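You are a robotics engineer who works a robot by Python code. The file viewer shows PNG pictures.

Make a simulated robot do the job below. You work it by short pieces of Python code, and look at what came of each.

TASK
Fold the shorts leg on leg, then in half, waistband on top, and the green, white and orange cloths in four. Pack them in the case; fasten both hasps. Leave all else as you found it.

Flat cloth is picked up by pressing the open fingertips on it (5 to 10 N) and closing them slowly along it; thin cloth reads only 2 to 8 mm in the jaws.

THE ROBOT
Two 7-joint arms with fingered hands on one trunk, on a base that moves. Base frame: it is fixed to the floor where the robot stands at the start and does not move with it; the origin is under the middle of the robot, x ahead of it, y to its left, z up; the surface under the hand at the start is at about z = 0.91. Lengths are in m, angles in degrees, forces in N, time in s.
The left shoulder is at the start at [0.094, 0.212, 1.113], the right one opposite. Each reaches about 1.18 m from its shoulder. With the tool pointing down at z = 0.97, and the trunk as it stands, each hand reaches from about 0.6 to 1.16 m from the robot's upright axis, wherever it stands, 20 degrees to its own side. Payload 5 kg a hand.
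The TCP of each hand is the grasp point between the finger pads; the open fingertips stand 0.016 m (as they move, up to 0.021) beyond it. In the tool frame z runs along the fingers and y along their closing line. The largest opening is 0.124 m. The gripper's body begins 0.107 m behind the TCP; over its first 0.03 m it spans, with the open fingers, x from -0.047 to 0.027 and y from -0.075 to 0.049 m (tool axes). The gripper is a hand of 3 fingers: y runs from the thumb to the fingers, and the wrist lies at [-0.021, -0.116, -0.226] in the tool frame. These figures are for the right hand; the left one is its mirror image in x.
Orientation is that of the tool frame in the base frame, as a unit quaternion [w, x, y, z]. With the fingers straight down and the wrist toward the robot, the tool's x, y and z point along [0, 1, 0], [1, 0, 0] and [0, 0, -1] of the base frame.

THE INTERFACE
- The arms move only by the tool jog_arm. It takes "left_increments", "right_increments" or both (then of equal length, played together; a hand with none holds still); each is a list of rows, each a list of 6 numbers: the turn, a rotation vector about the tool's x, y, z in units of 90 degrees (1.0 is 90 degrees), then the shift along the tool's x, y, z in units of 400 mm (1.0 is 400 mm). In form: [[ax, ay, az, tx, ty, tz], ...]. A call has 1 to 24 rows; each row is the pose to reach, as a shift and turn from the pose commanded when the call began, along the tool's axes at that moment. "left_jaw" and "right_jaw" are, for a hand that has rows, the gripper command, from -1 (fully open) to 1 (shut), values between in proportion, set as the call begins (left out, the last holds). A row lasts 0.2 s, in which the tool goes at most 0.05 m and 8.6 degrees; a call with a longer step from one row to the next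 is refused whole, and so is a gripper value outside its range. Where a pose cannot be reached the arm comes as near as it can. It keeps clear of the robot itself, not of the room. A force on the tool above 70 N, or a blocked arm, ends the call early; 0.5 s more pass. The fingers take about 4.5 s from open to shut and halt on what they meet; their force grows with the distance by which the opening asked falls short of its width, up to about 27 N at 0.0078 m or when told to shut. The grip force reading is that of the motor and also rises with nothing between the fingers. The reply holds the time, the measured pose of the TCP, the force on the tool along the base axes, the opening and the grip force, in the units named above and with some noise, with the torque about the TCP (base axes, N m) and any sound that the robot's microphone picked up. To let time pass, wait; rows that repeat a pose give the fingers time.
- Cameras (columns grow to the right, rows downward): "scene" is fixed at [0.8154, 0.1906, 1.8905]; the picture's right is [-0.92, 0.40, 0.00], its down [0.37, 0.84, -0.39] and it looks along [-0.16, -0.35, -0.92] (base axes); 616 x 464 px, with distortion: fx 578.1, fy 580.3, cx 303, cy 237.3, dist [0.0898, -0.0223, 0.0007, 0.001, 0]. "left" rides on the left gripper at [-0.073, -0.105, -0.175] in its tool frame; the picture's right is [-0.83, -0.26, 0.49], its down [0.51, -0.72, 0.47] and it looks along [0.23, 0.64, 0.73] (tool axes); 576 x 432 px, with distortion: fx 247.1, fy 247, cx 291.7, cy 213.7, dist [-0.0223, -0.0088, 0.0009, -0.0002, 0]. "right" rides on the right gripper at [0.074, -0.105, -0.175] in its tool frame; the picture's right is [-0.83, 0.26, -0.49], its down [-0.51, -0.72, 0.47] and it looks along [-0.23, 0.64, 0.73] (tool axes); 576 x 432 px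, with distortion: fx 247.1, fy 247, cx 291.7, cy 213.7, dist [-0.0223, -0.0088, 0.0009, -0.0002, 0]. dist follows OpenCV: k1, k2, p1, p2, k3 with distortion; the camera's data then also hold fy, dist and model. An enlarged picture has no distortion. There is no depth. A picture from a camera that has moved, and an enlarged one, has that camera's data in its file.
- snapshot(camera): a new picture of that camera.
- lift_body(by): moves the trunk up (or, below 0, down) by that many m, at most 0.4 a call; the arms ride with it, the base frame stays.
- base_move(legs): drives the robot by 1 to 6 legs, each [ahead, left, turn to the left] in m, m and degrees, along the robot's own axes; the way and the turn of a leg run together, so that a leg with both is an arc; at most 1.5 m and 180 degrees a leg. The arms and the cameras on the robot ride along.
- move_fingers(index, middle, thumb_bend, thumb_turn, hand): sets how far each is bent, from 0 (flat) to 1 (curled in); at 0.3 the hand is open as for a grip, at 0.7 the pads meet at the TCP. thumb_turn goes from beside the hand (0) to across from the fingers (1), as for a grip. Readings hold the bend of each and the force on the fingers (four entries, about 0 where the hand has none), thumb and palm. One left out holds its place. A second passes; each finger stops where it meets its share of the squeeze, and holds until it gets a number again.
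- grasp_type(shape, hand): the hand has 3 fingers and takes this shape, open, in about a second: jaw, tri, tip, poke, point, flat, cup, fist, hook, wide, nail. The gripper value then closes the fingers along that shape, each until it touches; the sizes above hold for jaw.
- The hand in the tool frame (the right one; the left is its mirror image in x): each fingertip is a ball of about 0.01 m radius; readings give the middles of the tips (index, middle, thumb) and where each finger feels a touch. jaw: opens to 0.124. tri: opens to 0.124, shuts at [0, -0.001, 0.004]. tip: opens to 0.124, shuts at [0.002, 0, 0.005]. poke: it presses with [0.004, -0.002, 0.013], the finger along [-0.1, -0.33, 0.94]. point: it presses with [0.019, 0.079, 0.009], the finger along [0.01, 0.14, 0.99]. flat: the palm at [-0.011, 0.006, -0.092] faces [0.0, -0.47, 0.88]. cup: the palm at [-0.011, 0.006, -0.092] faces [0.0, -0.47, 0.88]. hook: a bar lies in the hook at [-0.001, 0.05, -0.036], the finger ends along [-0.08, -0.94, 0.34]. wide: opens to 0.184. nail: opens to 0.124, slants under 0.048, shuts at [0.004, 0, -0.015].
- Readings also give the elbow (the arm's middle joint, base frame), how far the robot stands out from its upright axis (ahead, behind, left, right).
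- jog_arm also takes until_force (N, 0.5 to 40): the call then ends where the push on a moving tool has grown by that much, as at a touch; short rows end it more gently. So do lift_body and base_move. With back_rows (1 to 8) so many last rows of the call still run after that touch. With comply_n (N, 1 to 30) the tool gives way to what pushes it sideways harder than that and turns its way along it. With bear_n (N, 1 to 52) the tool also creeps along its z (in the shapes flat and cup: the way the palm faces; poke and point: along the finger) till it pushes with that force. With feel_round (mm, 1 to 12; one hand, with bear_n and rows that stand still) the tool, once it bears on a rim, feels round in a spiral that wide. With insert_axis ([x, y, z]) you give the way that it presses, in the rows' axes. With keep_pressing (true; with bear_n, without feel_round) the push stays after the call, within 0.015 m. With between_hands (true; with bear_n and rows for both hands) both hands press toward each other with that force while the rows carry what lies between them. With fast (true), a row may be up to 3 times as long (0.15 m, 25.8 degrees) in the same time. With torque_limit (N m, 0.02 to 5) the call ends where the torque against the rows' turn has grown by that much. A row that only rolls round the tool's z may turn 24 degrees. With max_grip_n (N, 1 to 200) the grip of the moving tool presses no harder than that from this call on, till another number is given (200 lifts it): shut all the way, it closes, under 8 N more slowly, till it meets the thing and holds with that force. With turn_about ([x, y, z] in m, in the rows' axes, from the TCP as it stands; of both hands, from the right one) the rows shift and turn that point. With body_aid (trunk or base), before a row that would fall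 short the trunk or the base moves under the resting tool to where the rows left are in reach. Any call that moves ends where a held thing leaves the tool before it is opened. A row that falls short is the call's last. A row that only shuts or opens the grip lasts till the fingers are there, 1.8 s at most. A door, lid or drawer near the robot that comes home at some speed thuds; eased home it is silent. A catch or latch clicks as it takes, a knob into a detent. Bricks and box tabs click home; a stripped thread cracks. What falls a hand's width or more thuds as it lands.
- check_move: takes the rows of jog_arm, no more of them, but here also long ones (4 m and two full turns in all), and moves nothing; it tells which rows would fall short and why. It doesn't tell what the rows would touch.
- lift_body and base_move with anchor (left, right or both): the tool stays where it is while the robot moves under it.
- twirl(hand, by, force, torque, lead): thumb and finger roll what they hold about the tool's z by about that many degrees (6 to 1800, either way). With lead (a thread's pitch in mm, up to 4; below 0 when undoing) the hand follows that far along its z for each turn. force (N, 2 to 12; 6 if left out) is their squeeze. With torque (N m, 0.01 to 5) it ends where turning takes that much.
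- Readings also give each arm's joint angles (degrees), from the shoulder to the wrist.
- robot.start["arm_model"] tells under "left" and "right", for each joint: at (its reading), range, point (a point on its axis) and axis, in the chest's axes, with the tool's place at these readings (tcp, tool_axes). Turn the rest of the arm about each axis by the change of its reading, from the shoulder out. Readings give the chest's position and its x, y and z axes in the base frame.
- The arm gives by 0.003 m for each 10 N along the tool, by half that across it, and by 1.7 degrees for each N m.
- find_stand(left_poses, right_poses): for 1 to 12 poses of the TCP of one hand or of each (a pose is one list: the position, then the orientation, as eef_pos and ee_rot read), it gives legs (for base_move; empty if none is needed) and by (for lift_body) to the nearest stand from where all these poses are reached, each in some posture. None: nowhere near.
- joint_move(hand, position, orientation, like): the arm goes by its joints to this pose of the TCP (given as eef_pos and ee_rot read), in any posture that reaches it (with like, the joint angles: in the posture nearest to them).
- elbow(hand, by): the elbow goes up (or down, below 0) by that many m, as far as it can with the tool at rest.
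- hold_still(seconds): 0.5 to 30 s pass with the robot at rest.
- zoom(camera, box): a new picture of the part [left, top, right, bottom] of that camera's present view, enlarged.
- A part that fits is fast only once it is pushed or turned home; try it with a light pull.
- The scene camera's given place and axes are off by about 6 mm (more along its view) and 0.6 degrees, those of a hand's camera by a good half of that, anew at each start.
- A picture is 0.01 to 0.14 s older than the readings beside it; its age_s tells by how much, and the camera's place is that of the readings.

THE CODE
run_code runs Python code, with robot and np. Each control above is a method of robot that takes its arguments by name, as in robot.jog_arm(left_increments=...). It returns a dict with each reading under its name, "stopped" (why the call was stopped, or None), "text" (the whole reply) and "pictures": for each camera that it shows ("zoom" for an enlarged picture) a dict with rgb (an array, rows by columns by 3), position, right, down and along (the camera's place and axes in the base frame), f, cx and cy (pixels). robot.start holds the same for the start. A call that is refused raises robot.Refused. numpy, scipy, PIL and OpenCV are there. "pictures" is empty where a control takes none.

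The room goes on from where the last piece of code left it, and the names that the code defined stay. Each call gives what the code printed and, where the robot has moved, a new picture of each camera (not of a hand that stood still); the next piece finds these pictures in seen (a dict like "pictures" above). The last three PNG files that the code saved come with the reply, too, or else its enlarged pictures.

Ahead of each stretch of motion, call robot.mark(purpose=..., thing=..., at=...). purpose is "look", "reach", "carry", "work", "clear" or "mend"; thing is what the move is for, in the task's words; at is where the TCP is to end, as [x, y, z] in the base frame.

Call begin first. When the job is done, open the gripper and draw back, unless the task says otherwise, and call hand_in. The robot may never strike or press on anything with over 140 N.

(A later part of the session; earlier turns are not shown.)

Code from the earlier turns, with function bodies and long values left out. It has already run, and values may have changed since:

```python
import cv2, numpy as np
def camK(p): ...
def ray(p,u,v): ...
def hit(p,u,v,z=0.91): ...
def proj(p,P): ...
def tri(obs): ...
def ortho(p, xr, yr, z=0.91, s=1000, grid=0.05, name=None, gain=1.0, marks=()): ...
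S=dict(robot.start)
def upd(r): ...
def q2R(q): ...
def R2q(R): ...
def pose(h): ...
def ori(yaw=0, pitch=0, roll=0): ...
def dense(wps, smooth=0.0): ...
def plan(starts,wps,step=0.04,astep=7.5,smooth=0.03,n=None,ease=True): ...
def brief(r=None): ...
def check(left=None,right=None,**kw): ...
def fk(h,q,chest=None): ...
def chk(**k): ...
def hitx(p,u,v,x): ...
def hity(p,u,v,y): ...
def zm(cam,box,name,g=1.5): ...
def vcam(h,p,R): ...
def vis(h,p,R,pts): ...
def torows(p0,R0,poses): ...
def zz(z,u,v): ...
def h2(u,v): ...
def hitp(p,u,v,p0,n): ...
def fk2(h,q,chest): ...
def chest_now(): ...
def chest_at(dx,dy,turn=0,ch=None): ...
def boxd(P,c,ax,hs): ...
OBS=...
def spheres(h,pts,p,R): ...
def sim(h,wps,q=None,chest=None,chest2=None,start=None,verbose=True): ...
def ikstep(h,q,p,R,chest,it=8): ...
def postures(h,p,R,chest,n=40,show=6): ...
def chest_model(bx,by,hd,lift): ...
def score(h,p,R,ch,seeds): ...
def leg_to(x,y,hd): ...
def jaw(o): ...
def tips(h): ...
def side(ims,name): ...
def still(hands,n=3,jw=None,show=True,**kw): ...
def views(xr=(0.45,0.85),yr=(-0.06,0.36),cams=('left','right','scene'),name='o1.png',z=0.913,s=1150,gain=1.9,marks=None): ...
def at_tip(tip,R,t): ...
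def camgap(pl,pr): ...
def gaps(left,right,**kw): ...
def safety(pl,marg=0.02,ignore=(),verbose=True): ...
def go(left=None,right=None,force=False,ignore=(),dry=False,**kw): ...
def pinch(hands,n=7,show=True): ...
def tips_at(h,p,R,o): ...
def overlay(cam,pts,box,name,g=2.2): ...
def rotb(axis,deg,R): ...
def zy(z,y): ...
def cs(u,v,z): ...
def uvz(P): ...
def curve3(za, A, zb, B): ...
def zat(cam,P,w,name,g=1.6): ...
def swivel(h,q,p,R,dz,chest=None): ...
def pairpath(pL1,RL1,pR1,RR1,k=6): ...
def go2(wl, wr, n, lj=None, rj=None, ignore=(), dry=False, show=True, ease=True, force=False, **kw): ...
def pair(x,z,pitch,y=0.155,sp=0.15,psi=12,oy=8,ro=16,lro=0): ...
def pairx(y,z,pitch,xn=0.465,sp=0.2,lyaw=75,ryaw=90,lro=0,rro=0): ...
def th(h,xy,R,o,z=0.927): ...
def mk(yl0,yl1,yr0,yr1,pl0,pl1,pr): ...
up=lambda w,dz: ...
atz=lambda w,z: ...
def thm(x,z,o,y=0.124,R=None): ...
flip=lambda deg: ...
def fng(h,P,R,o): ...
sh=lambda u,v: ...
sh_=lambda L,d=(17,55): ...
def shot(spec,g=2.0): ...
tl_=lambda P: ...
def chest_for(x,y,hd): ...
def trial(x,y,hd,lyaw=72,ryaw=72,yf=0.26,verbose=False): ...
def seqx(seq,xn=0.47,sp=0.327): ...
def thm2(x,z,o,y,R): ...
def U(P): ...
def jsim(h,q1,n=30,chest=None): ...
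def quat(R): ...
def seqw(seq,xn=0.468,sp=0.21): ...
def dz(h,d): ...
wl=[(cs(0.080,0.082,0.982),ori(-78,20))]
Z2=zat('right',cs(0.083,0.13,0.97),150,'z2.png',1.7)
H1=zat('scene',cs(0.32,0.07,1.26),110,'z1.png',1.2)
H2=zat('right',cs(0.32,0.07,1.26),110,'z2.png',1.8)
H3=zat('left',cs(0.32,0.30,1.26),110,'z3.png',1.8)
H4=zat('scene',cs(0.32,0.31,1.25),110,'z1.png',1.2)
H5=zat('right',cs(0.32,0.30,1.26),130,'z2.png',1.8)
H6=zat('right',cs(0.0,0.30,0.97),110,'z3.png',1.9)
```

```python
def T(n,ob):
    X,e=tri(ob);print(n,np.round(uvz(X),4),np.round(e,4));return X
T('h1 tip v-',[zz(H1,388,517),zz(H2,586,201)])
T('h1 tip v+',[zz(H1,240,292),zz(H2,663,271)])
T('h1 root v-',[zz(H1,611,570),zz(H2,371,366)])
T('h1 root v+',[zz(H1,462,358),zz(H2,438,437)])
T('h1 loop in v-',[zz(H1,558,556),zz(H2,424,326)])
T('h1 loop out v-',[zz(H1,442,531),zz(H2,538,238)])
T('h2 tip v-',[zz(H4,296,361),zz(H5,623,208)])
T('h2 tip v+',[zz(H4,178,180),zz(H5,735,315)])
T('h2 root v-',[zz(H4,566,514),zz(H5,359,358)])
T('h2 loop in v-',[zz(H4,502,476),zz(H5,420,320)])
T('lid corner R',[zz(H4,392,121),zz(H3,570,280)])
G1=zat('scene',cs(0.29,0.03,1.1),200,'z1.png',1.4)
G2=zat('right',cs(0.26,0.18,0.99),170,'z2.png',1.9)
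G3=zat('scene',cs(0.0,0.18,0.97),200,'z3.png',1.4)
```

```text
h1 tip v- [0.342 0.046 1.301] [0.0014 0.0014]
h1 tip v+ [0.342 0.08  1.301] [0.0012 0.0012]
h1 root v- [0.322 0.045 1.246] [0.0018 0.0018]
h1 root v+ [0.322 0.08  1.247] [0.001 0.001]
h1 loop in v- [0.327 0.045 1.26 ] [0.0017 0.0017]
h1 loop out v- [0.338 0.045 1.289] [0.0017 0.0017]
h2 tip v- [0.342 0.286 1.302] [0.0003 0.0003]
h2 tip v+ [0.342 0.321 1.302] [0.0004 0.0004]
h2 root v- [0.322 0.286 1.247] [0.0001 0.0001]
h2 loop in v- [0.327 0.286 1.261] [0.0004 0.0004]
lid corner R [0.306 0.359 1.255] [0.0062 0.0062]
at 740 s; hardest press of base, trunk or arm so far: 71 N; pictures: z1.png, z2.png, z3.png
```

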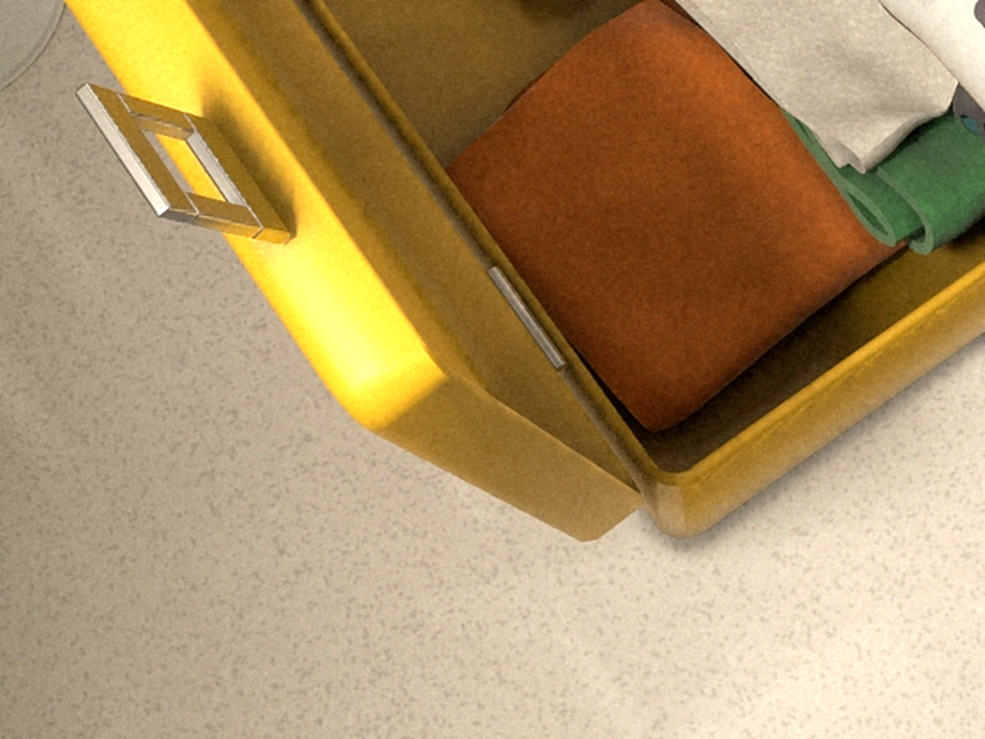

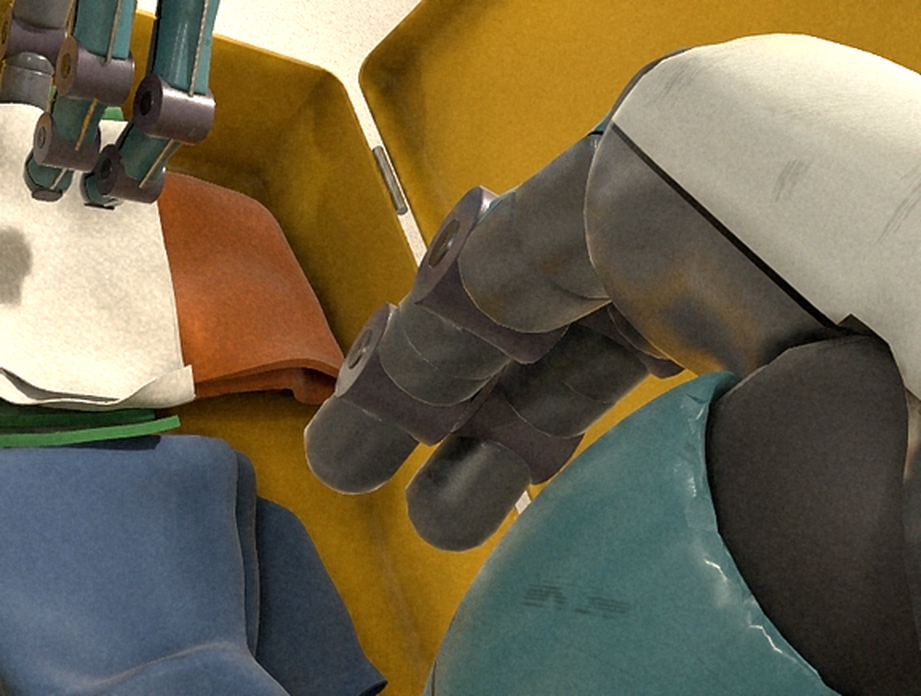

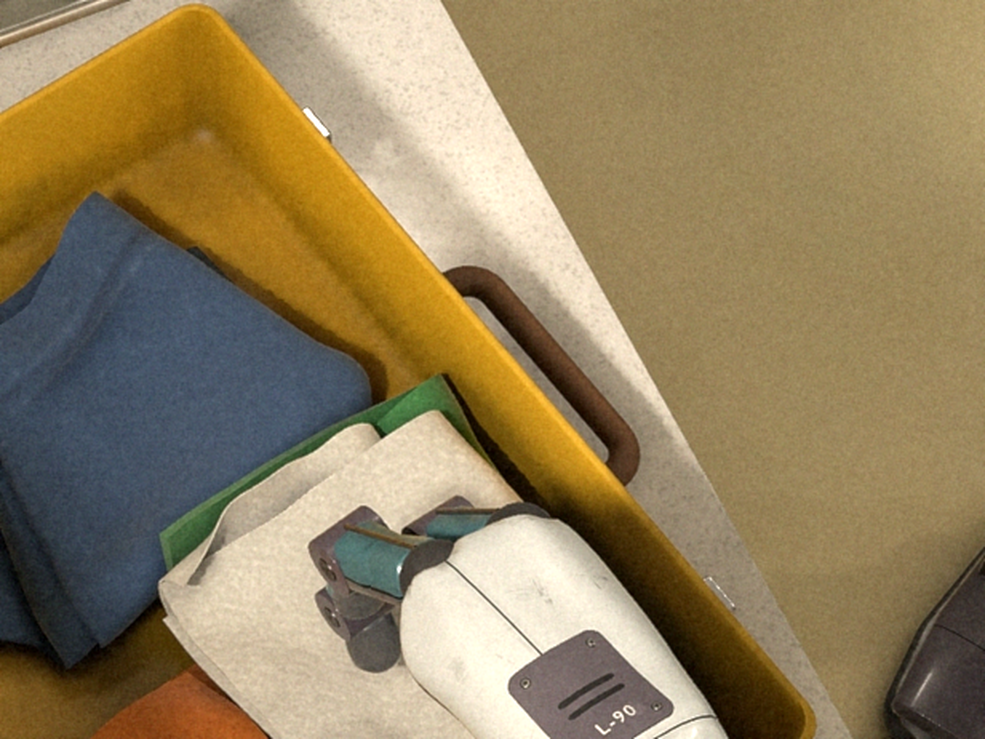

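```python
T('hinge v-',[zz(G1,560,366),zz(G2,378,147)])
T('hinge v+',[zz(G1,494,270),zz(G2,402,212)])
T('lid rim corner L',[zz(G1,446,375),zz(H2,262,275)])
T('stud2 top outer v-',[zz(G3,323,137),zz(H6,416,304)])
T('stud2 top outer v+',[zz(G3,311,108),zz(H6,422,377)])
T('stud2 v- alt',[zz(G3,330,133),zz(H6,416,304)])
T('stud1 top outer v-',[zz(G3,735,608),zz(Z2,172,127)])
T('stud1 top outer v+',[zz(G3,712,576),zz(Z2,181,160)])
T('handle corner',[zz(G3,475,280),zz(H6,228,105)])
def hitv(ob,v):
    c,r=ray(*ob);cu=np.array(uvz(c));ru=np.array(uvz(c+r))-cu
    return cu+ru*(v-cu[1])/ru[1]
for n,p in [('stud bottom outer v+',(402,407)),('stud top outer v+',(422,377)),('stud top inner v+',(460,375)),('stud bottom inner v+',(446,407))]:
    print(n,hitv(zz(H6,*p),0.311).round(4))
# lid front face edges in scene
def hit_plane(ob,P0,n):
    c,r=ray(*ob);return c+r*((P0-c)@n)/(r@n)
th_=np.radians(100.5);dl=np.array(cs(-np.cos(th_),0,np.sin(th_)))-np.array(cs(0,0,0));print(dl)
P0=np.array(cs(0.322,0.1,1.2445))
for n,p in [('rim',(620,430)),('rim',(330,10)),('top edge',(200,150)),('top edge',(600,735))]:
    print(n,np.round(uvz(hit_plane(zz(H1,*p),P0,dl)),4))
```

```text
hinge v- [0.263 0.051 0.988] [0.0007 0.0007]
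hinge v+ [0.263 0.092 0.986] [0.0012 0.0012]
lid rim corner L [ 0.313 -0.002  1.242] [0.0039 0.0039]
stud2 top outer v- [-0.008  0.294  0.974] [0.0031 0.0031]
stud2 top outer v+ [-0.01   0.308  0.975] [0.0012 0.0012]
stud2 v- alt [-0.01   0.294  0.976] [0.0017 0.0017]
stud1 top outer v- [-0.01   0.053  0.974] [0.0004 0.0004]
stud1 top outer v+ [-0.009  0.068  0.974] [0.001 0.001]
handle corner [-0.03   0.228  0.938] [0.0014 0.0014]
stud bottom outer v+ [-0.0138  0.311   0.9712]
stud top outer v+ [-0.0134  0.311   0.9821]
stud top inner v+ [-0.0074  0.311   0.9833]
stud bottom inner v+ [-0.0059  0.311   0.9707]
[0.1783 0.0379 0.9833]
rim [0.31  0.059 1.247]
rim [0.31  0.133 1.247]
top edge [0.335 0.128 1.242]
top edge [0.334 0.027 1.242]
at 740 s; hardest press of base, trunk or arm so far: 71 N; pictures: none, as the robot has not moved
```

```python
Hh=np.array([0.263,0.987]);Ll=0.264;Dl=0.026
def dn(t):t=np.radians(t);return np.array([-np.cos(t),np.sin(t)]),np.array([np.sin(t),np.cos(t)])
def pit_of(t):return float(np.interp(t,[0,20,60,85,100.2],[62,56,32,15,6]))
offL=np.array([-0.006,-0.004,0.0])
def lid_f(t,depth=0.02,gap=0.0,v=0.184,o=0.044,p=None):
    d,n=dn(t);q=Hh+(Ll-depth)*d+(Dl+0.01+gap)*n;R=ori(12,pit_of(t) if p is None else p)
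    return fng('left',np.array(cs(q[0],v-0.0035,q[1]))+offL,R,o)
def lid_t(t,depth=0.016,gap=0.0,v=0.184,o=0.044,p=None):
    d,n=dn(t);pp=pit_of(t) if p is None else p;a=np.radians(pp+24-(90-t))
    q=Hh+(Ll-depth)*d+((depth-0.002)*np.tan(a)-0.0105/np.cos(a)-gap)*n
    return at_tip(np.array(cs(q[0],v,q[1]))+offL,ori(12,pp),(0,-(o/2+0.01),0.0035))
def inlid(P,t):
    q=np.array(uvz(np.array(P)-offL));q=np.array([q[0],q[2]])-Hh;d,n=dn(t);return np.round([Ll-q@d,q@n],3)
for t in (100.2,90,80,60,40,20,6):
    for f in (lid_f,lid_t):
        p,R=f(t);print(t,f.__name__,np.round(uvz(p),3),'thumb',inlid(p+R@np.array([0,-.032,.0035]),t),'fing',inlid(p+R@np.array([0,.032,.005]),t))
pre=lid_f(100.2,depth=-0.04,gap=0.009)
wl=[(cs(0.080,0.072,0.992),ori(-78,20)),(cs(0.085,0.08,1.08),ori(-70,20)),(cs(0.15,0.15,1.27),ori(-20,15)),(cs(0.25,0.18,1.32),ori(5,10)),pre]
pl=plan({'left':pose('left')},{'left':wl})
print([round(camgap(a,pose('right')),3) for a in pl['left']])
print(go(left=wl,dry=True,ignore=('case',)))
arc=[lid_f(100.2,gap=0.009),lid_f(92),lid_f(85)]+[lid_t(t) for t in (70,60,50,40,30,20,12,6)]
pl=plan({'left':pose('left')},{'left':wl+arc})
print([round(camgap(a,pose('right')),3) for a in pl['left']][-24:])
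print(go(left=wl+arc,dry=True,ignore=('case','lid')))
```

```text
100.2 lid_f [0.303 0.187 1.222] thumb [ 0.036 -0.026] fing [0.02  0.036]
100.2 lid_t [0.33  0.187 1.238] thumb [ 0.016 -0.002] fing [-0.001  0.06 ]
90 lid_f [0.26  0.187 1.229] thumb [ 0.032 -0.027] fing [0.02  0.036]
90 lid_t [0.284 0.187 1.245] thumb [ 0.016 -0.003] fing [0.004 0.06 ]
80 lid_f [0.217 0.187 1.228] thumb [ 0.028 -0.027] fing [0.02  0.036]
80 lid_t [0.239 0.187 1.244] thumb [ 0.016 -0.004] fing [0.009 0.06 ]
60 lid_f [0.136 0.187 1.204] thumb [ 0.02  -0.028] fing [0.02  0.036]
60 lid_t [0.153 0.187 1.219] thumb [ 0.016 -0.005] fing [0.015 0.059]
40 lid_f [0.066 0.187 1.153] thumb [ 0.012 -0.028] fing [0.02  0.036]
40 lid_t [0.083 0.187 1.166] thumb [ 0.016 -0.007] fing [0.024 0.057]
20 lid_f [0.017 0.187 1.081] thumb [ 0.003 -0.026] fing [0.02  0.036]
20 lid_t [0.035 0.187 1.093] thumb [ 0.016 -0.008] fing [0.033 0.053]
6 lid_f [-0.003  0.187  1.023] thumb [-0.007 -0.021] fing [0.02  0.036]
6 lid_t [0.021 0.187 1.032] thumb [ 0.016 -0.01 ] fing [0.043 0.047]
[0.296, 0.288, 0.274, 0.261, 0.251, 0.243, 0.239, 0.236, 0.231, 0.231, 0.239, 0.243, 0.243, 0.245, 0.25, 0.255]
 sim left q [ 170.  -23. -147.   61.   15.   28.  172.] elbow [ 0.25 -0.08  1.6 ] err 0.205 
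False
[0.26, 0.25, 0.243, 0.239, 0.235, 0.23, 0.232, 0.242, 0.243, 0.243, 0.246, 0.248, 0.224, 0.184, 0.152, 0.126, 0.108, 0.104, 0.116, 0.141, 0.151, 0.163, 0.169, 0.175]
 sim left q [ 132.  -20. -129.  121.    5. -114.  138.] elbow [0.37 0.02 1.37] err 0.220 
False
at 740 s; hardest press of base, trunk or arm so far: 71 N; pictures: none, as the robot has not moved
```

```python
ch=chest_now()
print('start of arc');po=postures('left',*pre,ch,n=60,show=8)
print('end of arc');po2=postures('left',*arc[-1],ch,n=60,show=6)
for m,cl,q,e in po[:4]:
    print('from',q.round(0))
    q2,best,err=sim('left',arc,q=q,verbose=False);print('  ->',q2.round(0),round(err,3),{k:v for k,v in best.items() if v[0]<0.05})
```

```text
start of arc
  margin 7 clear 0.211 [137. -16. -92.  52.  79. -68.  52.] [0.35 0.03 1.43]
  margin 6 clear 0.211 [132. -17. -83.  52.  70. -73.  50.] [0.36 0.03 1.4 ]
  margin 6 clear 0.211 [130. -17. -80.  52.  66. -74.  49.] [0.36 0.03 1.39]
  margin 6 clear 0.211 [ 144.  -17. -104.   52.   93.  -61.   52.] [0.34 0.01 1.47]
  margin 6 clear 0.211 [ 128.  -17.  -75.   52. -119.   77. -132.] [0.37 0.03 1.37]
  margin 5 clear 0.211 [126. -18. -72.  52.  57. -78.  47.] [0.37 0.03 1.36]
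  margin 5 clear 0.211 [126. -18. -72.  52.  57. -79.  47.] [0.37 0.03 1.36]
  margin 5 clear 0.211 [ 125.  -18.  -70.   52. -124.   79. -133.] [0.37 0.03 1.35]
end of arc
  margin 23 clear 0.120 [ 78.   4. -95. 121. -44. -92.  77.] [0.23 0.14 0.97]
  margin 23 clear 0.134 [ 64.   4. -85. 121. -50. -80.  67.] [0.16 0.1  0.89]
  margin 23 clear 0.142 [ 57.   3. -80. 121. -53. -74.  62.] [0.13 0.07 0.86]
  margin 23 clear 0.142 [ 56.   3. -80. 121. -53. -74.  62.] [0.13 0.07 0.86]
  margin 23 clear 0.142 [ 55.   3. -79. 121. -54. -73.  61.] [0.12 0.06 0.85]
  margin 23 clear 0.142 [ 52.   2. -77. 121. -55. -70.  59.] [0.1  0.04 0.84]
from [137. -16. -92.  52.  79. -68.  52.]
  -> [ 118.  -10. -122.  121.  -11. -114.  119.] 0.0 {'case': (0.047, 'thumb'), 'lid': (0.028, 'fing')}
from [132. -17. -83.  52.  70. -73.  50.]
  -> [ 113.   -7. -119.  121.  -17. -112.  112.] 0.0 {'case': (0.047, 'thumb'), 'lid': (0.028, 'fing')}
from [130. -17. -80.  52.  66. -74.  49.]
  -> [ 110.   -6. -117.  121.  -20. -111.  108.] 0.0 {'case': (0.047, 'thumb'), 'lid': (0.028, 'fing')}
from [ 144.  -17. -104.   52.   93.  -61.   52.]
  -> [ 125.  -15. -126.  121.   -3. -115.  128.] 0.0 {'case': (0.047, 'thumb'), 'lid': (0.028, 'fing')}
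at 740 s; hardest press of base, trunk or arm so far: 71 N; pictures: none, as the robot has not moved
```

```python
YW=5;VV=0.165
def pit_of(t):return float(np.interp(t,[0,20,60,85,100.2],[57,53,32,16,8]))
def lid_f(t,depth=0.02,gap=0.0,v=VV,o=0.044,p=None):
    d,n=dn(t);q=Hh+(Ll-depth)*d+(Dl+0.012+gap)*n;R=ori(YW,pit_of(t) if p is None else p)
    return fng('left',np.array(cs(q[0],v+0.003,q[1]))+offL,R,o)
def lid_t(t,depth=0.016,gap=0.0,v=VV,o=0.044,p=None):
    d,n=dn(t);pp=pit_of(t) if p is None else p;a=np.radians(pp+24-(90-t))
    q=Hh+(Ll-depth)*d+((depth-0.002)*np.tan(a)-0.0105/np.cos(a)-gap)*n
    return at_tip(np.array(cs(q[0],v,q[1]))+offL,ori(YW,pp),(0,-(o/2+0.01),0.0035))
pre=lid_f(100.2,depth=-0.035,gap=0.009)
arc=[lid_f(100.2,gap=0.009),lid_f(92),lid_f(85)]+[lid_t(t) for t in (70,60,50,40,30,20,12,6)]
stage=(np.array(cs(0.24,VV,1.295)),ori(YW,10))
up=[(cs(0.080,0.073,0.993),ori(-78,20)),(cs(0.082,0.078,1.10),ori(-72,18))]
qu,b,e=sim('left',up,verbose=False);print(qu.round(0),e)
qs,e,pts=ikstep('left',[125,-8,-85,62,65,-70,55],*stage,ch,it=40);print(qs.round(0),e,pts[3].round(2))
sv=S['left_joint angles'];S['left_joint angles']=list(qu)
jsim('left',qs)
PP=[fk2('left',qu+(qs-qu)*s,ch) for s in np.linspace(0,1,9)]
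print([np.round(uvz(p[0]),2).tolist() for p in PP]);print([round(camgap(p[:2],pose('right')),2) for p in PP])
S['left_joint angles']=sv
q2,best,err=sim('left',[pre]+arc,q=qs,verbose=True)
```

```text
[ 141.   14. -122.   95.   -1.   34.   97.] 5.996086598033343e-16
[132.  -4. -81.  77.  66. -74.  57.] 3.8772400924095797e-16 [0.32 0.13 1.4 ]
{'case': (0.14, 'thumb'), 'lid': (0.09, 'thumb')}
[[ 0.61 -0.13  1.1 ]
 [ 0.71 -0.19  1.18]
 [ 0.79 -0.2   1.25]
 [ 0.83 -0.2   1.3 ]
 [ 0.85 -0.18  1.32]
 [ 0.83 -0.18  1.31]]
[[0.08, 0.08, 1.1], [0.15, 0.14, 1.16], [0.2, 0.17, 1.21], [0.25, 0.19, 1.26], [0.28, 0.19, 1.3], [0.3, 0.18, 1.31], [0.3, 0.17, 1.32], [0.28, 0.17, 1.31], [0.24, 0.16, 1.3]]
[0.27, 0.24, 0.24, 0.26, 0.24, 0.23, 0.22, 0.23, 0.23]
    left [ 0.866 -0.173  1.273] q [130. -12. -81.  57.  68. -69.  45.] elbow [0.35 0.07 1.38] err 0.000
    left [ 0.856 -0.175  1.219] q [126. -10. -84.  63.  65. -67.  50.] elbow [0.35 0.09 1.36] err 0.000
    left [ 0.814 -0.184  1.228] q [127.  -5. -84.  77.  59. -69.  59.] elbow [0.34 0.13 1.36] err 0.000
    left [ 0.785 -0.19   1.229] q [127.  -2. -85.  85.  55. -69.  66.] elbow [0.32 0.15 1.37] err 0.000
    left [ 0.741 -0.201  1.236] q [127.   2. -86.  99.  42. -72.  78.] elbow [0.31 0.18 1.37] err 0.000
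    left [ 0.7   -0.209  1.219] q [126.   5. -88. 109.  32. -76.  86.] elbow [0.3  0.2  1.35] err 0.000
    left [ 0.663 -0.217  1.195] q [123.   5. -91. 117.  23. -81.  92.] elbow [0.3  0.21 1.33] err 0.000
    left [ 0.631 -0.223  1.165] q [121.   6. -95. 123.  12. -86.  96.] elbow [0.3  0.21 1.3 ] err 0.000
    left [ 0.605 -0.229  1.13 ] q [ 117.    5. -100.  126.    1.  -92.   99.] elbow [0.3  0.2  1.27] err 0.000
    left [ 0.586 -0.232  1.091] q [ 113.    4. -107.  127.  -11.  -96.  102.] elbow [0.31 0.2  1.23] err 0.000
    left [ 0.576 -0.234  1.057] q [ 109.    4. -110.  127.  -18.  -97.  102.] elbow [0.31 0.2  1.2 ] err 0.000
    left [ 0.573 -0.235  1.03 ] q [ 106.    4. -113.  126.  -22.  -98.  103.] elbow [0.3  0.19 1.17] err 0.000
   clear {'counter': (0.097, 'thumb'), 'case': (0.048, 'thumb'), 'lid': (0.027, 'fing')}
at 740 s; hardest press of base, trunk or arm so far: 71 N; pictures: none, as the robot has not moved
```

```python
stage=(np.array(cs(0.15,VV,1.26)),ori(YW,12))
robot.mark(purpose='clear',thing='white cloth',at=np.round(up[-1][0],3).tolist())
go(left=up,step=0.025,smooth=0.008,ignore=('case',))
ch=chest_now()
qs,e,pts=ikstep('left',[130,2,-86,95,50,-70,70],*stage,ch,it=40);print(qs.round(0),e,pts[3].round(2))
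qu=np.array(S['left_joint angles'])
PP=[fk2('left',qu+(qs-qu)*s,ch) for s in np.linspace(0,1,9)]
print([np.round(uvz(p[0]),2).tolist() for p in PP]);print([round(camgap(p[:2],pose('right')),2) for p in PP])
Z1=zat('left',cs(0.083,0.12,0.96),300,'z1.png',1.6)
Z2=zat('right',cs(0.11,0.19,0.96),220,'z2.png',1.7)
Z3=zat('scene',cs(0.12,0.17,0.96),250,'z3.png',1.4)
```

```text
sim left q [ 141.   14. -121.   95.   -2.   34.   97.] elbow [0.22 0.25 1.45] err 0.000 
t 741.9 stopped: None
  left [ 0.6102 -0.1339  1.0999] y [ 0.29 -0.91  0.31] z [ 0.1  -0.29 -0.95] F [-0.2, 0.1, -0.2] open 0.0441 grip 0.0 ff [0.1, 0.1, 0.1, 0.1, 0.1, 0.0] j [141.8, 13.5, -123.0, 95.0, 1.5, 34.4, 94.4]
  right [ 0.601  -0.4703  1.1505] y [0.34 0.93 0.13] z [ 0.04  0.13 -0.99] F [0.5, 0.3, -0.7] open 0.09 grip 0.0 ff [0.0, 0.0, 0.0, 0.0, 0.1, 0.1] j [137.8, 116.4, -90.6, 126.9, 112.2, -70.7, -24.2]
  | left joints allow a turn about the tool's z of: [310.0, -230.0]
  | hardest press of base, trunk or arm so far: 71 N
  | stops so far: 2
[131.   2. -82.  97.  62. -77.  70.] 3.684627166235182e-16 [0.3  0.17 1.4 ]
[[0.08, 0.08, 1.1], [0.13, 0.14, 1.14], [0.17, 0.17, 1.19], [0.2, 0.2, 1.23], [0.22, 0.2, 1.25], [0.22, 0.2, 1.27], [0.22, 0.19, 1.27], [0.19, 0.18, 1.26], [0.15, 0.16, 1.26]]
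[0.27, 0.23, 0.22, 0.22, 0.22, 0.2, 0.19, 0.19, 0.19]
at 742 s; hardest press of base, trunk or arm so far: 71 N; pictures: scene, left, z1.png, z2.png, z3.png
```

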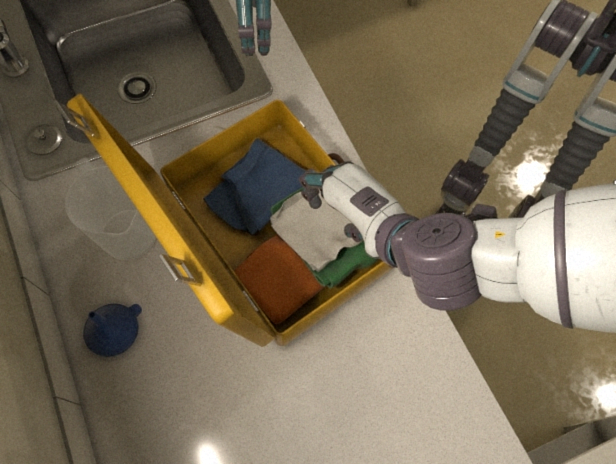

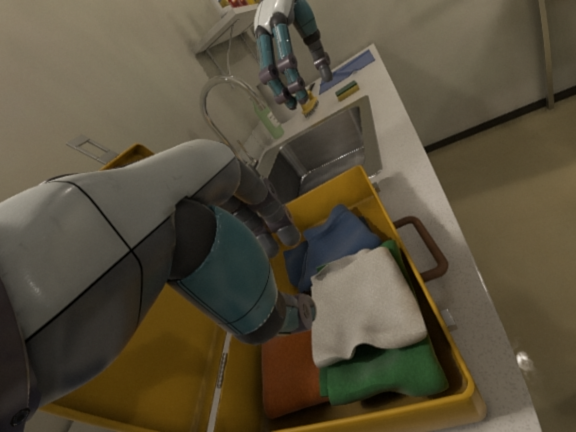

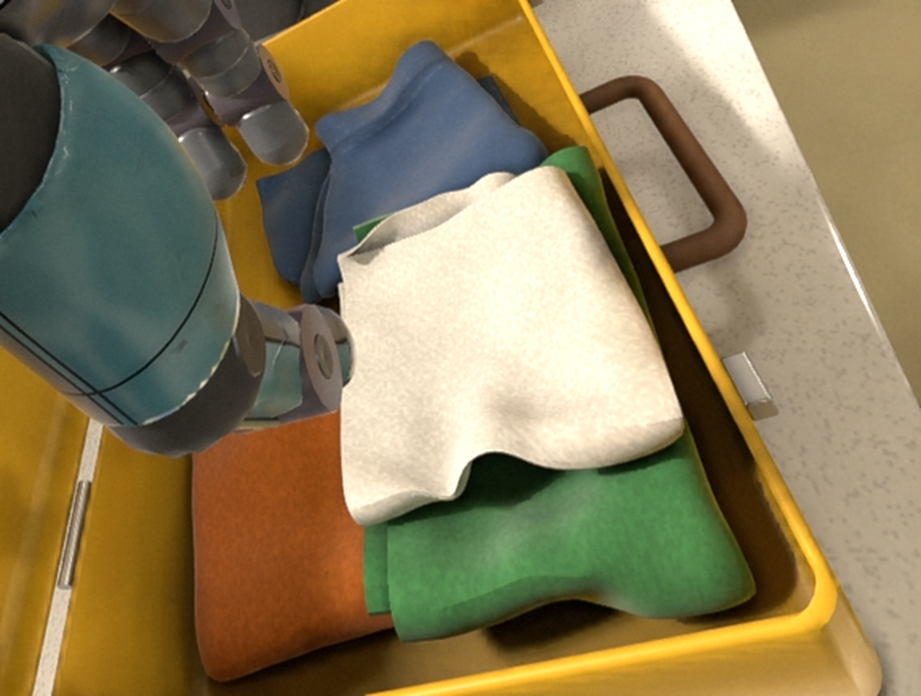

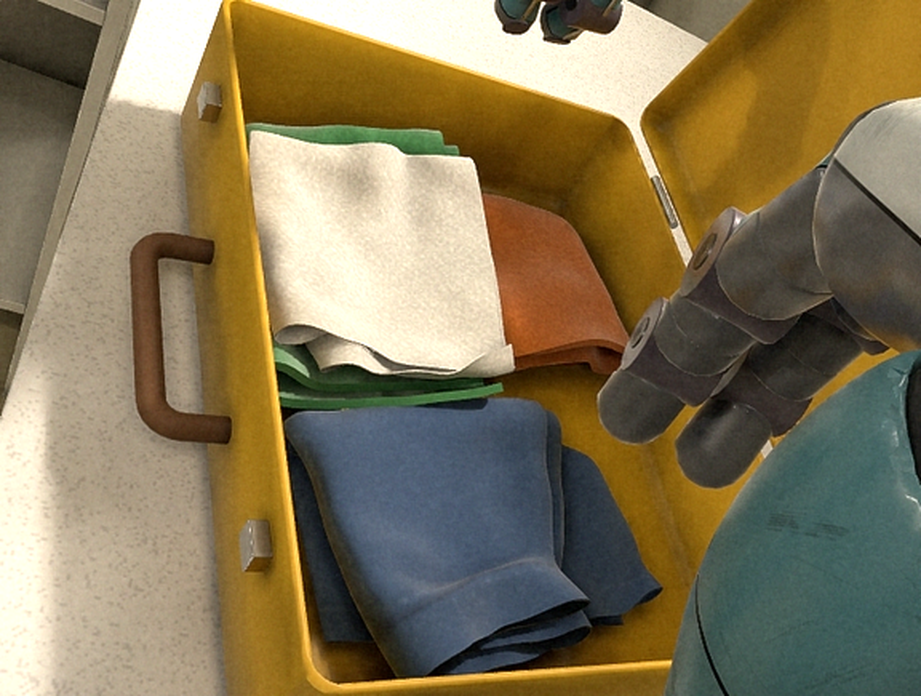

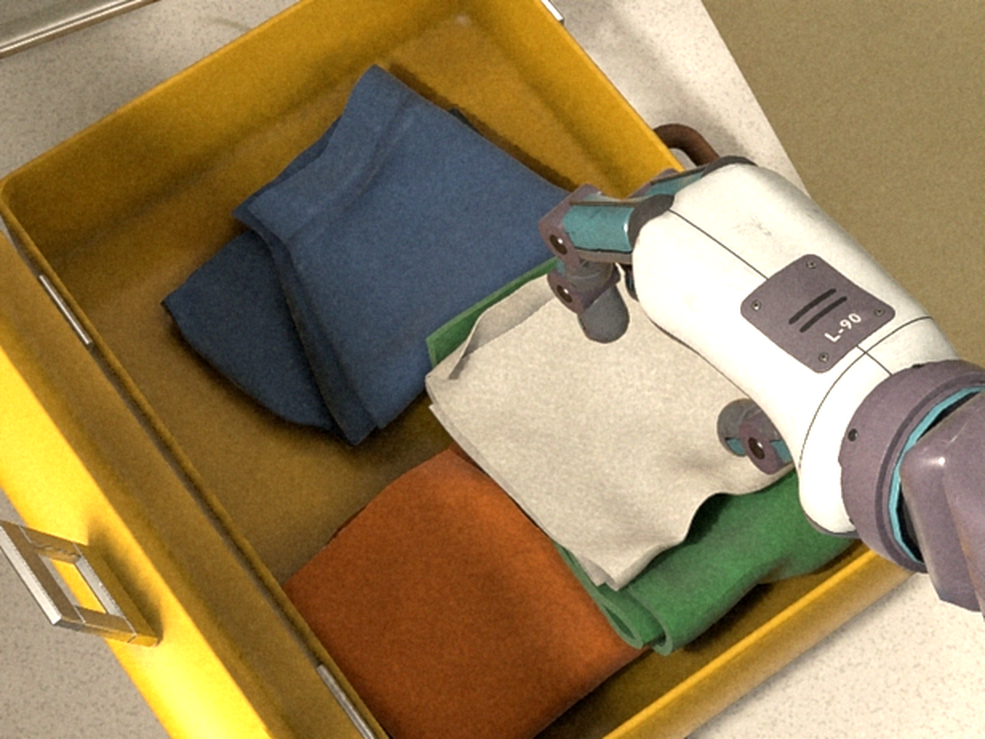

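```python
robot.mark(purpose='reach',thing='case lid',at=np.round(stage[0],3).tolist())
r=upd(robot.joint_move(hand='left',position=stage[0].tolist(),orientation=list(map(float,quat(stage[1]))),like=[float(x) for x in qs]));brief(r)
L1=zm('left',[0,0,576,432],'z1.png',1.7)
L2=zat('left',cs(0.33,0.30,1.27),110,'z2.png',1.8)
L3=zat('scene',cs(0.2,0.165,1.26),200,'z3.png',1.3)
```

```text
t 745.6 stopped: None
  left [ 0.6958 -0.2042  1.2597] y [0.97 0.09 0.21] z [ 0.21  0.01 -0.98] F [-0.4, 0.1, 0.1] open 0.0441 grip 0.2 ff [0.0, 0.0, 0.1, 0.0, 0.0, 0.1] j [128.6, 2.0, -80.4, 96.8, 59.4, -79.0, 69.2]
  right [ 0.6008 -0.4701  1.1508] y [0.34 0.93 0.13] z [ 0.04  0.13 -0.99] F [0.4, 0.4, -0.7] open 0.09 grip 0.0 ff [0.0, 0.0, 0.0, 0.1, 0.0, 0.1] j [137.6, 116.4, -91.0, 126.9, 112.0, -70.4, -24.3]
  | hardest press of base, trunk or arm so far: 71 N
  | stops so far: 2
at 746 s; hardest press of base, trunk or arm so far: 71 N; pictures: scene, left, z1.png, z2.png, z3.png
```

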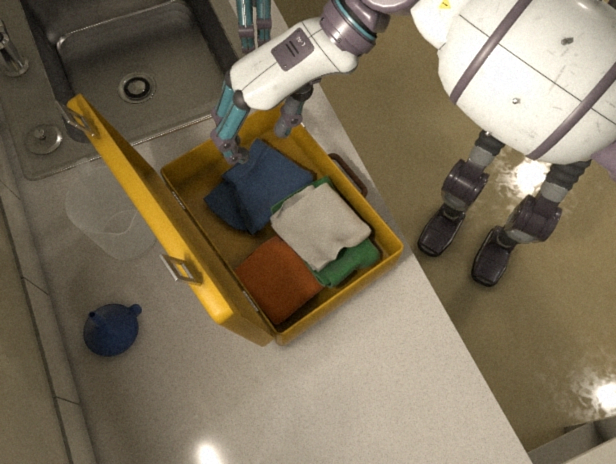

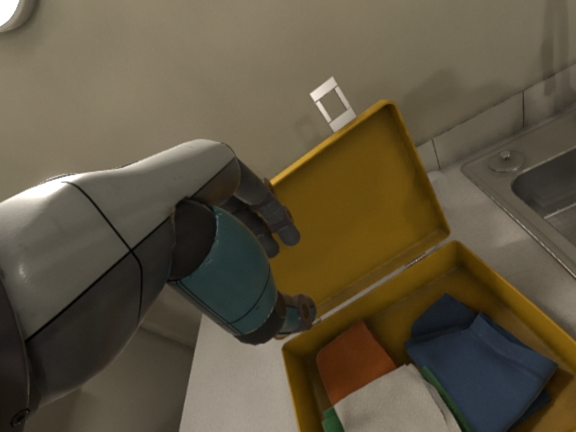

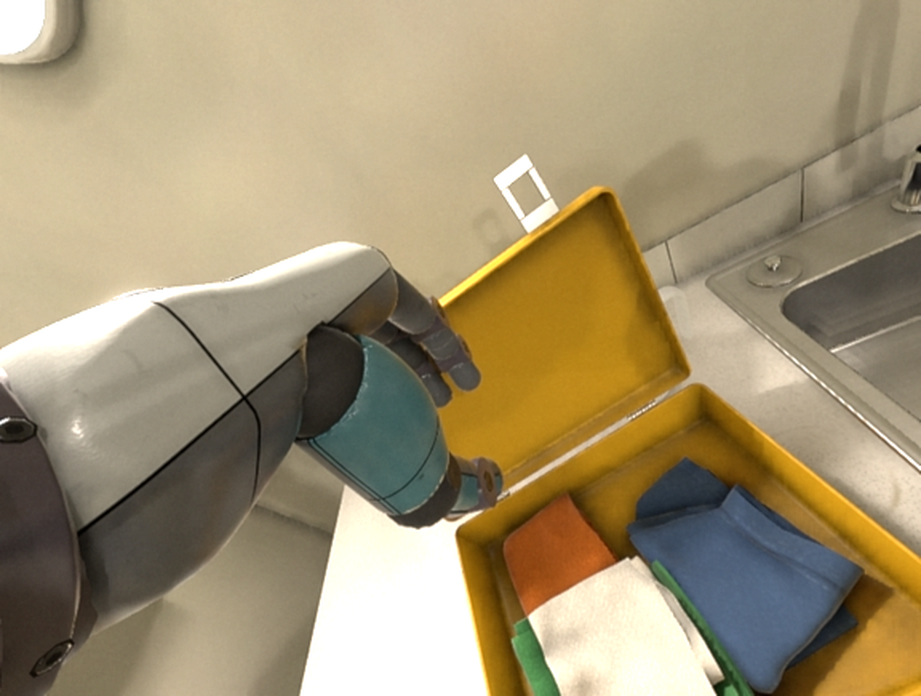

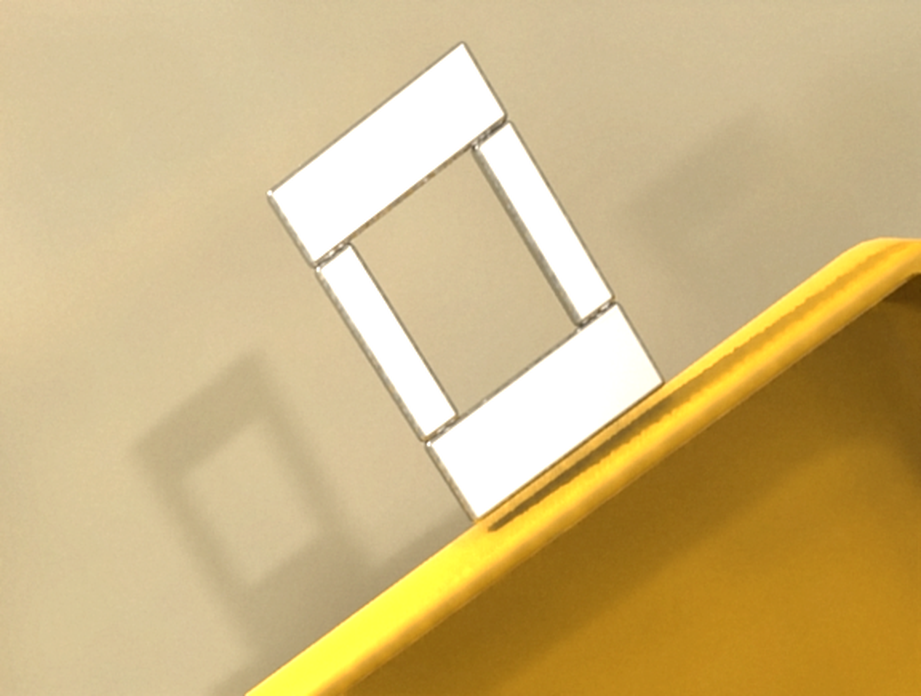

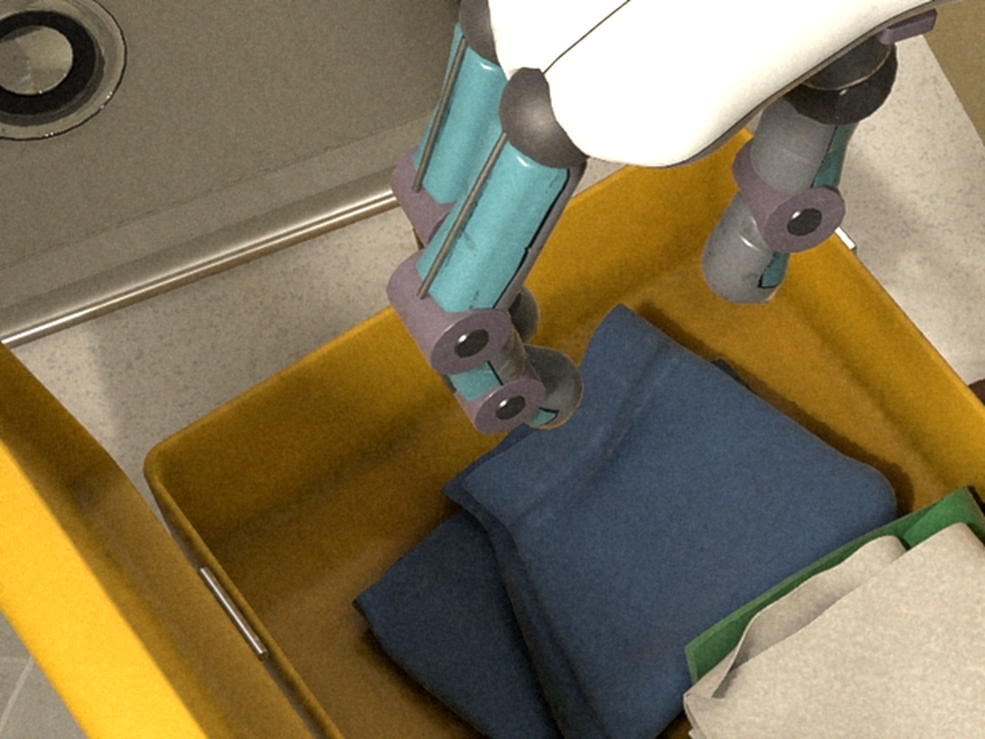

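```python
t=tips('left')
for n,p,i in [('thumb',(742,262),2),('middle',(545,388),1)]:
    X=hit(*zz(L3,*p),t[i][2]);print(n,(X-t[i]).round(4),(np.array(uvz(X))-np.array(uvz(t[i]))).round(4))
T('h2 tip v-',[zz(H4,296,361),zz(L2,269,192)])
T('h2 tip v+',[zz(H4,178,180),zz(L2,464,43)])
T('h2 root v-',[zz(H4,566,514),zz(L2,475,520)])
for n,p,P in [('tip v-',(269,192),cs(0.342,0.286,1.302)),('root v-',(475,520),cs(0.322,0.286,1.247))]:
    c,r=ray(*zz(L2,*p));P=np.array(P);X=c+r*((P-c)@r);print(n,(np.array(uvz(X))-np.array(uvz(P))).round(4))
```

```text
thumb [0.0079 0.0005 0.    ] [0.008 0.001 0.   ]
middle [0.0073 0.0018 0.    ] [0.007 0.    0.   ]
h2 tip v- [0.342 0.287 1.305] [0.0021 0.0021]
h2 tip v+ [0.342 0.323 1.304] [0.0026 0.0026]
h2 root v- [0.322 0.287 1.248] [0.0014 0.0014]
tip v- [0.001 0.003 0.004]
root v- [0.    0.002 0.002]
at 746 s; hardest press of base, trunk or arm so far: 71 N; pictures: none, as the robot has not moved
```

```python
offL=np.array([-0.0075,-0.0015,0.0])
pre=lid_f(100.2,depth=-0.035,gap=0.007)
g0=lid_f(100.2,gap=0.006)
wl=[(np.array(cs(0.25,VV,1.285)),ori(YW,10)),pre,g0]
robot.mark(purpose='reach',thing='case lid',at=np.round(g0[0],3).tolist())
go(left=wl,step=0.025,smooth=0.015,ignore=('lid',))
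print([inlid(t,100.2) for t in tips('left')])
L1=zat('left',pose('left')[0],220,'z1.png',1.7)
L2=zat('right',pose('left')[0],150,'z2.png',1.8)
L3=zat('scene',pose('left')[0],120,'z3.png',1.3)
```

```text
sim left q [125. -10. -82.  64.  63. -69.  50.] elbow [0.35 0.09 1.35] err 0.000 
t 748.1 stopped: None
  left [ 0.8522 -0.1734  1.22  ] y [0.99 0.08 0.14] z [ 0.14  0.01 -0.99] F [-0.4, 0.2, 0.1] open 0.0441 grip 0.2 ff [0.0, 0.1, 0.1, 0.0, 0.0, 0.0] j [128.7, -9.3, -88.2, 64.2, 68.9, -64.7, 51.2]
  right [ 0.6011 -0.4703  1.1507] y [0.34 0.93 0.13] z [ 0.04  0.13 -0.99] F [0.3, 0.1, -0.8] open 0.09 grip 0.1 ff [0.0, 0.0, 0.1, 0.0, 0.0, 0.0] j [136.9, 116.4, -90.7, 126.9, 112.1, -70.1, -24.4]
  | left joints allow a turn about the tool's z of: [80.0, -50.0]
  | hardest press of base, trunk or arm so far: 71 N
  | stops so far: 2
[array([0.02 , 0.044]), array([0.02 , 0.047]), array([ 0.04 , -0.019])]
at 748 s; hardest press of base, trunk or arm so far: 71 N; pictures: scene, left, z1.png, z2.png, z3.png
```

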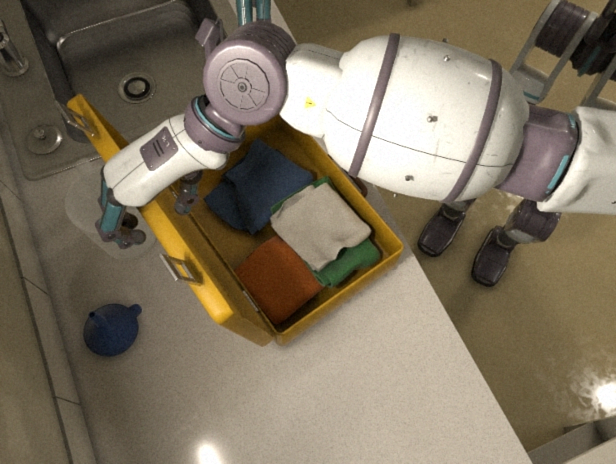

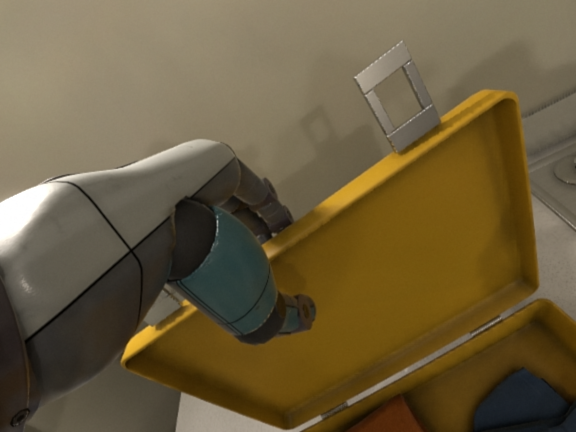

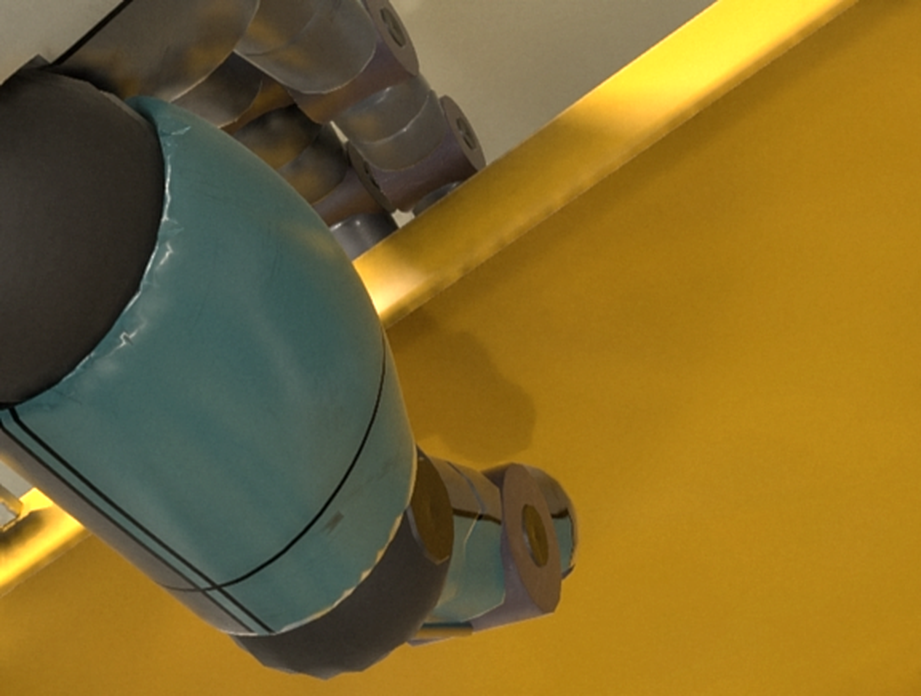

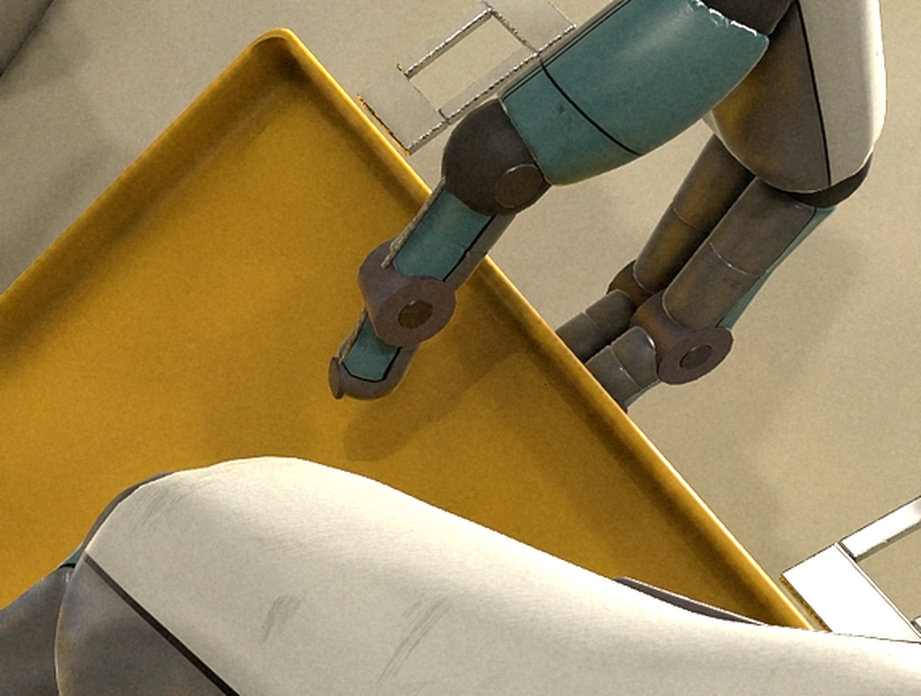

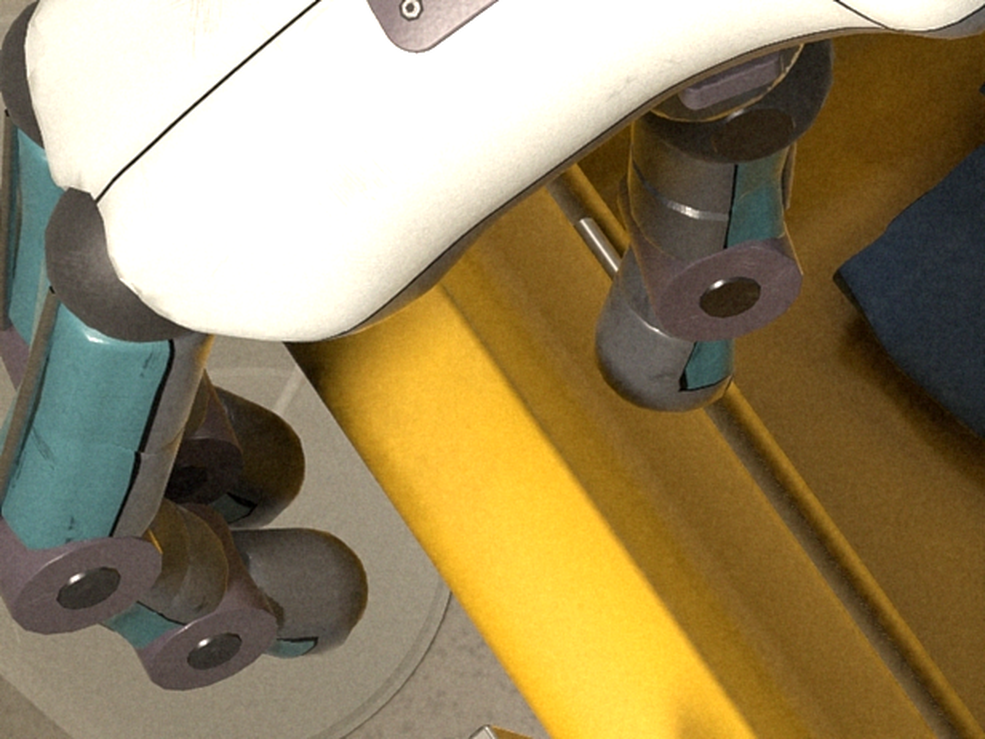

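```python
wl=[lid_f(96,gap=-0.001),lid_f(90,gap=-0.001),lid_f(84,gap=0.0),lid_t(74,depth=0.02,gap=0.006),lid_t(62,depth=0.018)]
wr=[((0.625,-0.545,1.16),ori(72,8))]
print(np.round(uvz(wr[0][0]+wr[0][1]@np.array([0,0.085,-0.02])),3))
robot.mark(purpose='work',thing='case lid',at=np.round(wl[-1][0],3).tolist())
go(left=wl,right=wr,rj=-1,n=13,smooth=0.02,ignore=('lid',))
print([inlid(t,62) for t in tips('left')])
L1=zat('left',pose('left')[0],220,'z1.png',1.7)
L2=zat('right',pose('left')[0],150,'z2.png',1.8)
```

```text
[0.051 0.413 1.192]
 sim left q [128.   5. -90. 107.  35. -73.  86.] elbow [0.3  0.19 1.37] err 0.000 
 sim right q [131. 119. -85. 118. 119. -74. -38.] elbow [ 0.23 -0.89  1.21] err 0.000 
t 751.9 stopped: None
  left [ 0.7071 -0.2048  1.2209] y [0.86 0.08 0.51] z [ 0.51  0.05 -0.86] F [-0.7, 0.4, -0.5] open 0.0444 grip 0.0 ff [0.0, 0.1, 0.0, 0.1, 0.8, 0.0] j [131.0, 4.2, -92.8, 107.1, 36.6, -72.0, 89.1]
  right [ 0.6237 -0.5441  1.1599] y [0.31 0.94 0.14] z [ 0.04  0.13 -0.99] F [0.3, 0.8, -0.8] open 0.123 grip 0.0 ff [0.0, 0.0, 0.0, 0.1, 0.0, 0.1] j [138.8, 118.4, -89.4, 118.0, 116.8, -77.6, -34.9]
  | left joints allow a turn about the tool's z of: [60.0, -100.0]
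  | right joints allow a turn about the tool's z of: [230.0, -90.0]
  | hardest press of base, trunk or arm so far: 71 N
  | stops so far: 2
[array([0.016, 0.058]), array([0.018, 0.061]), array([ 0.019, -0.007])]
at 752 s; hardest press of base, trunk or arm so far: 71 N; pictures: scene, right, left, z1.png, z2.png
```

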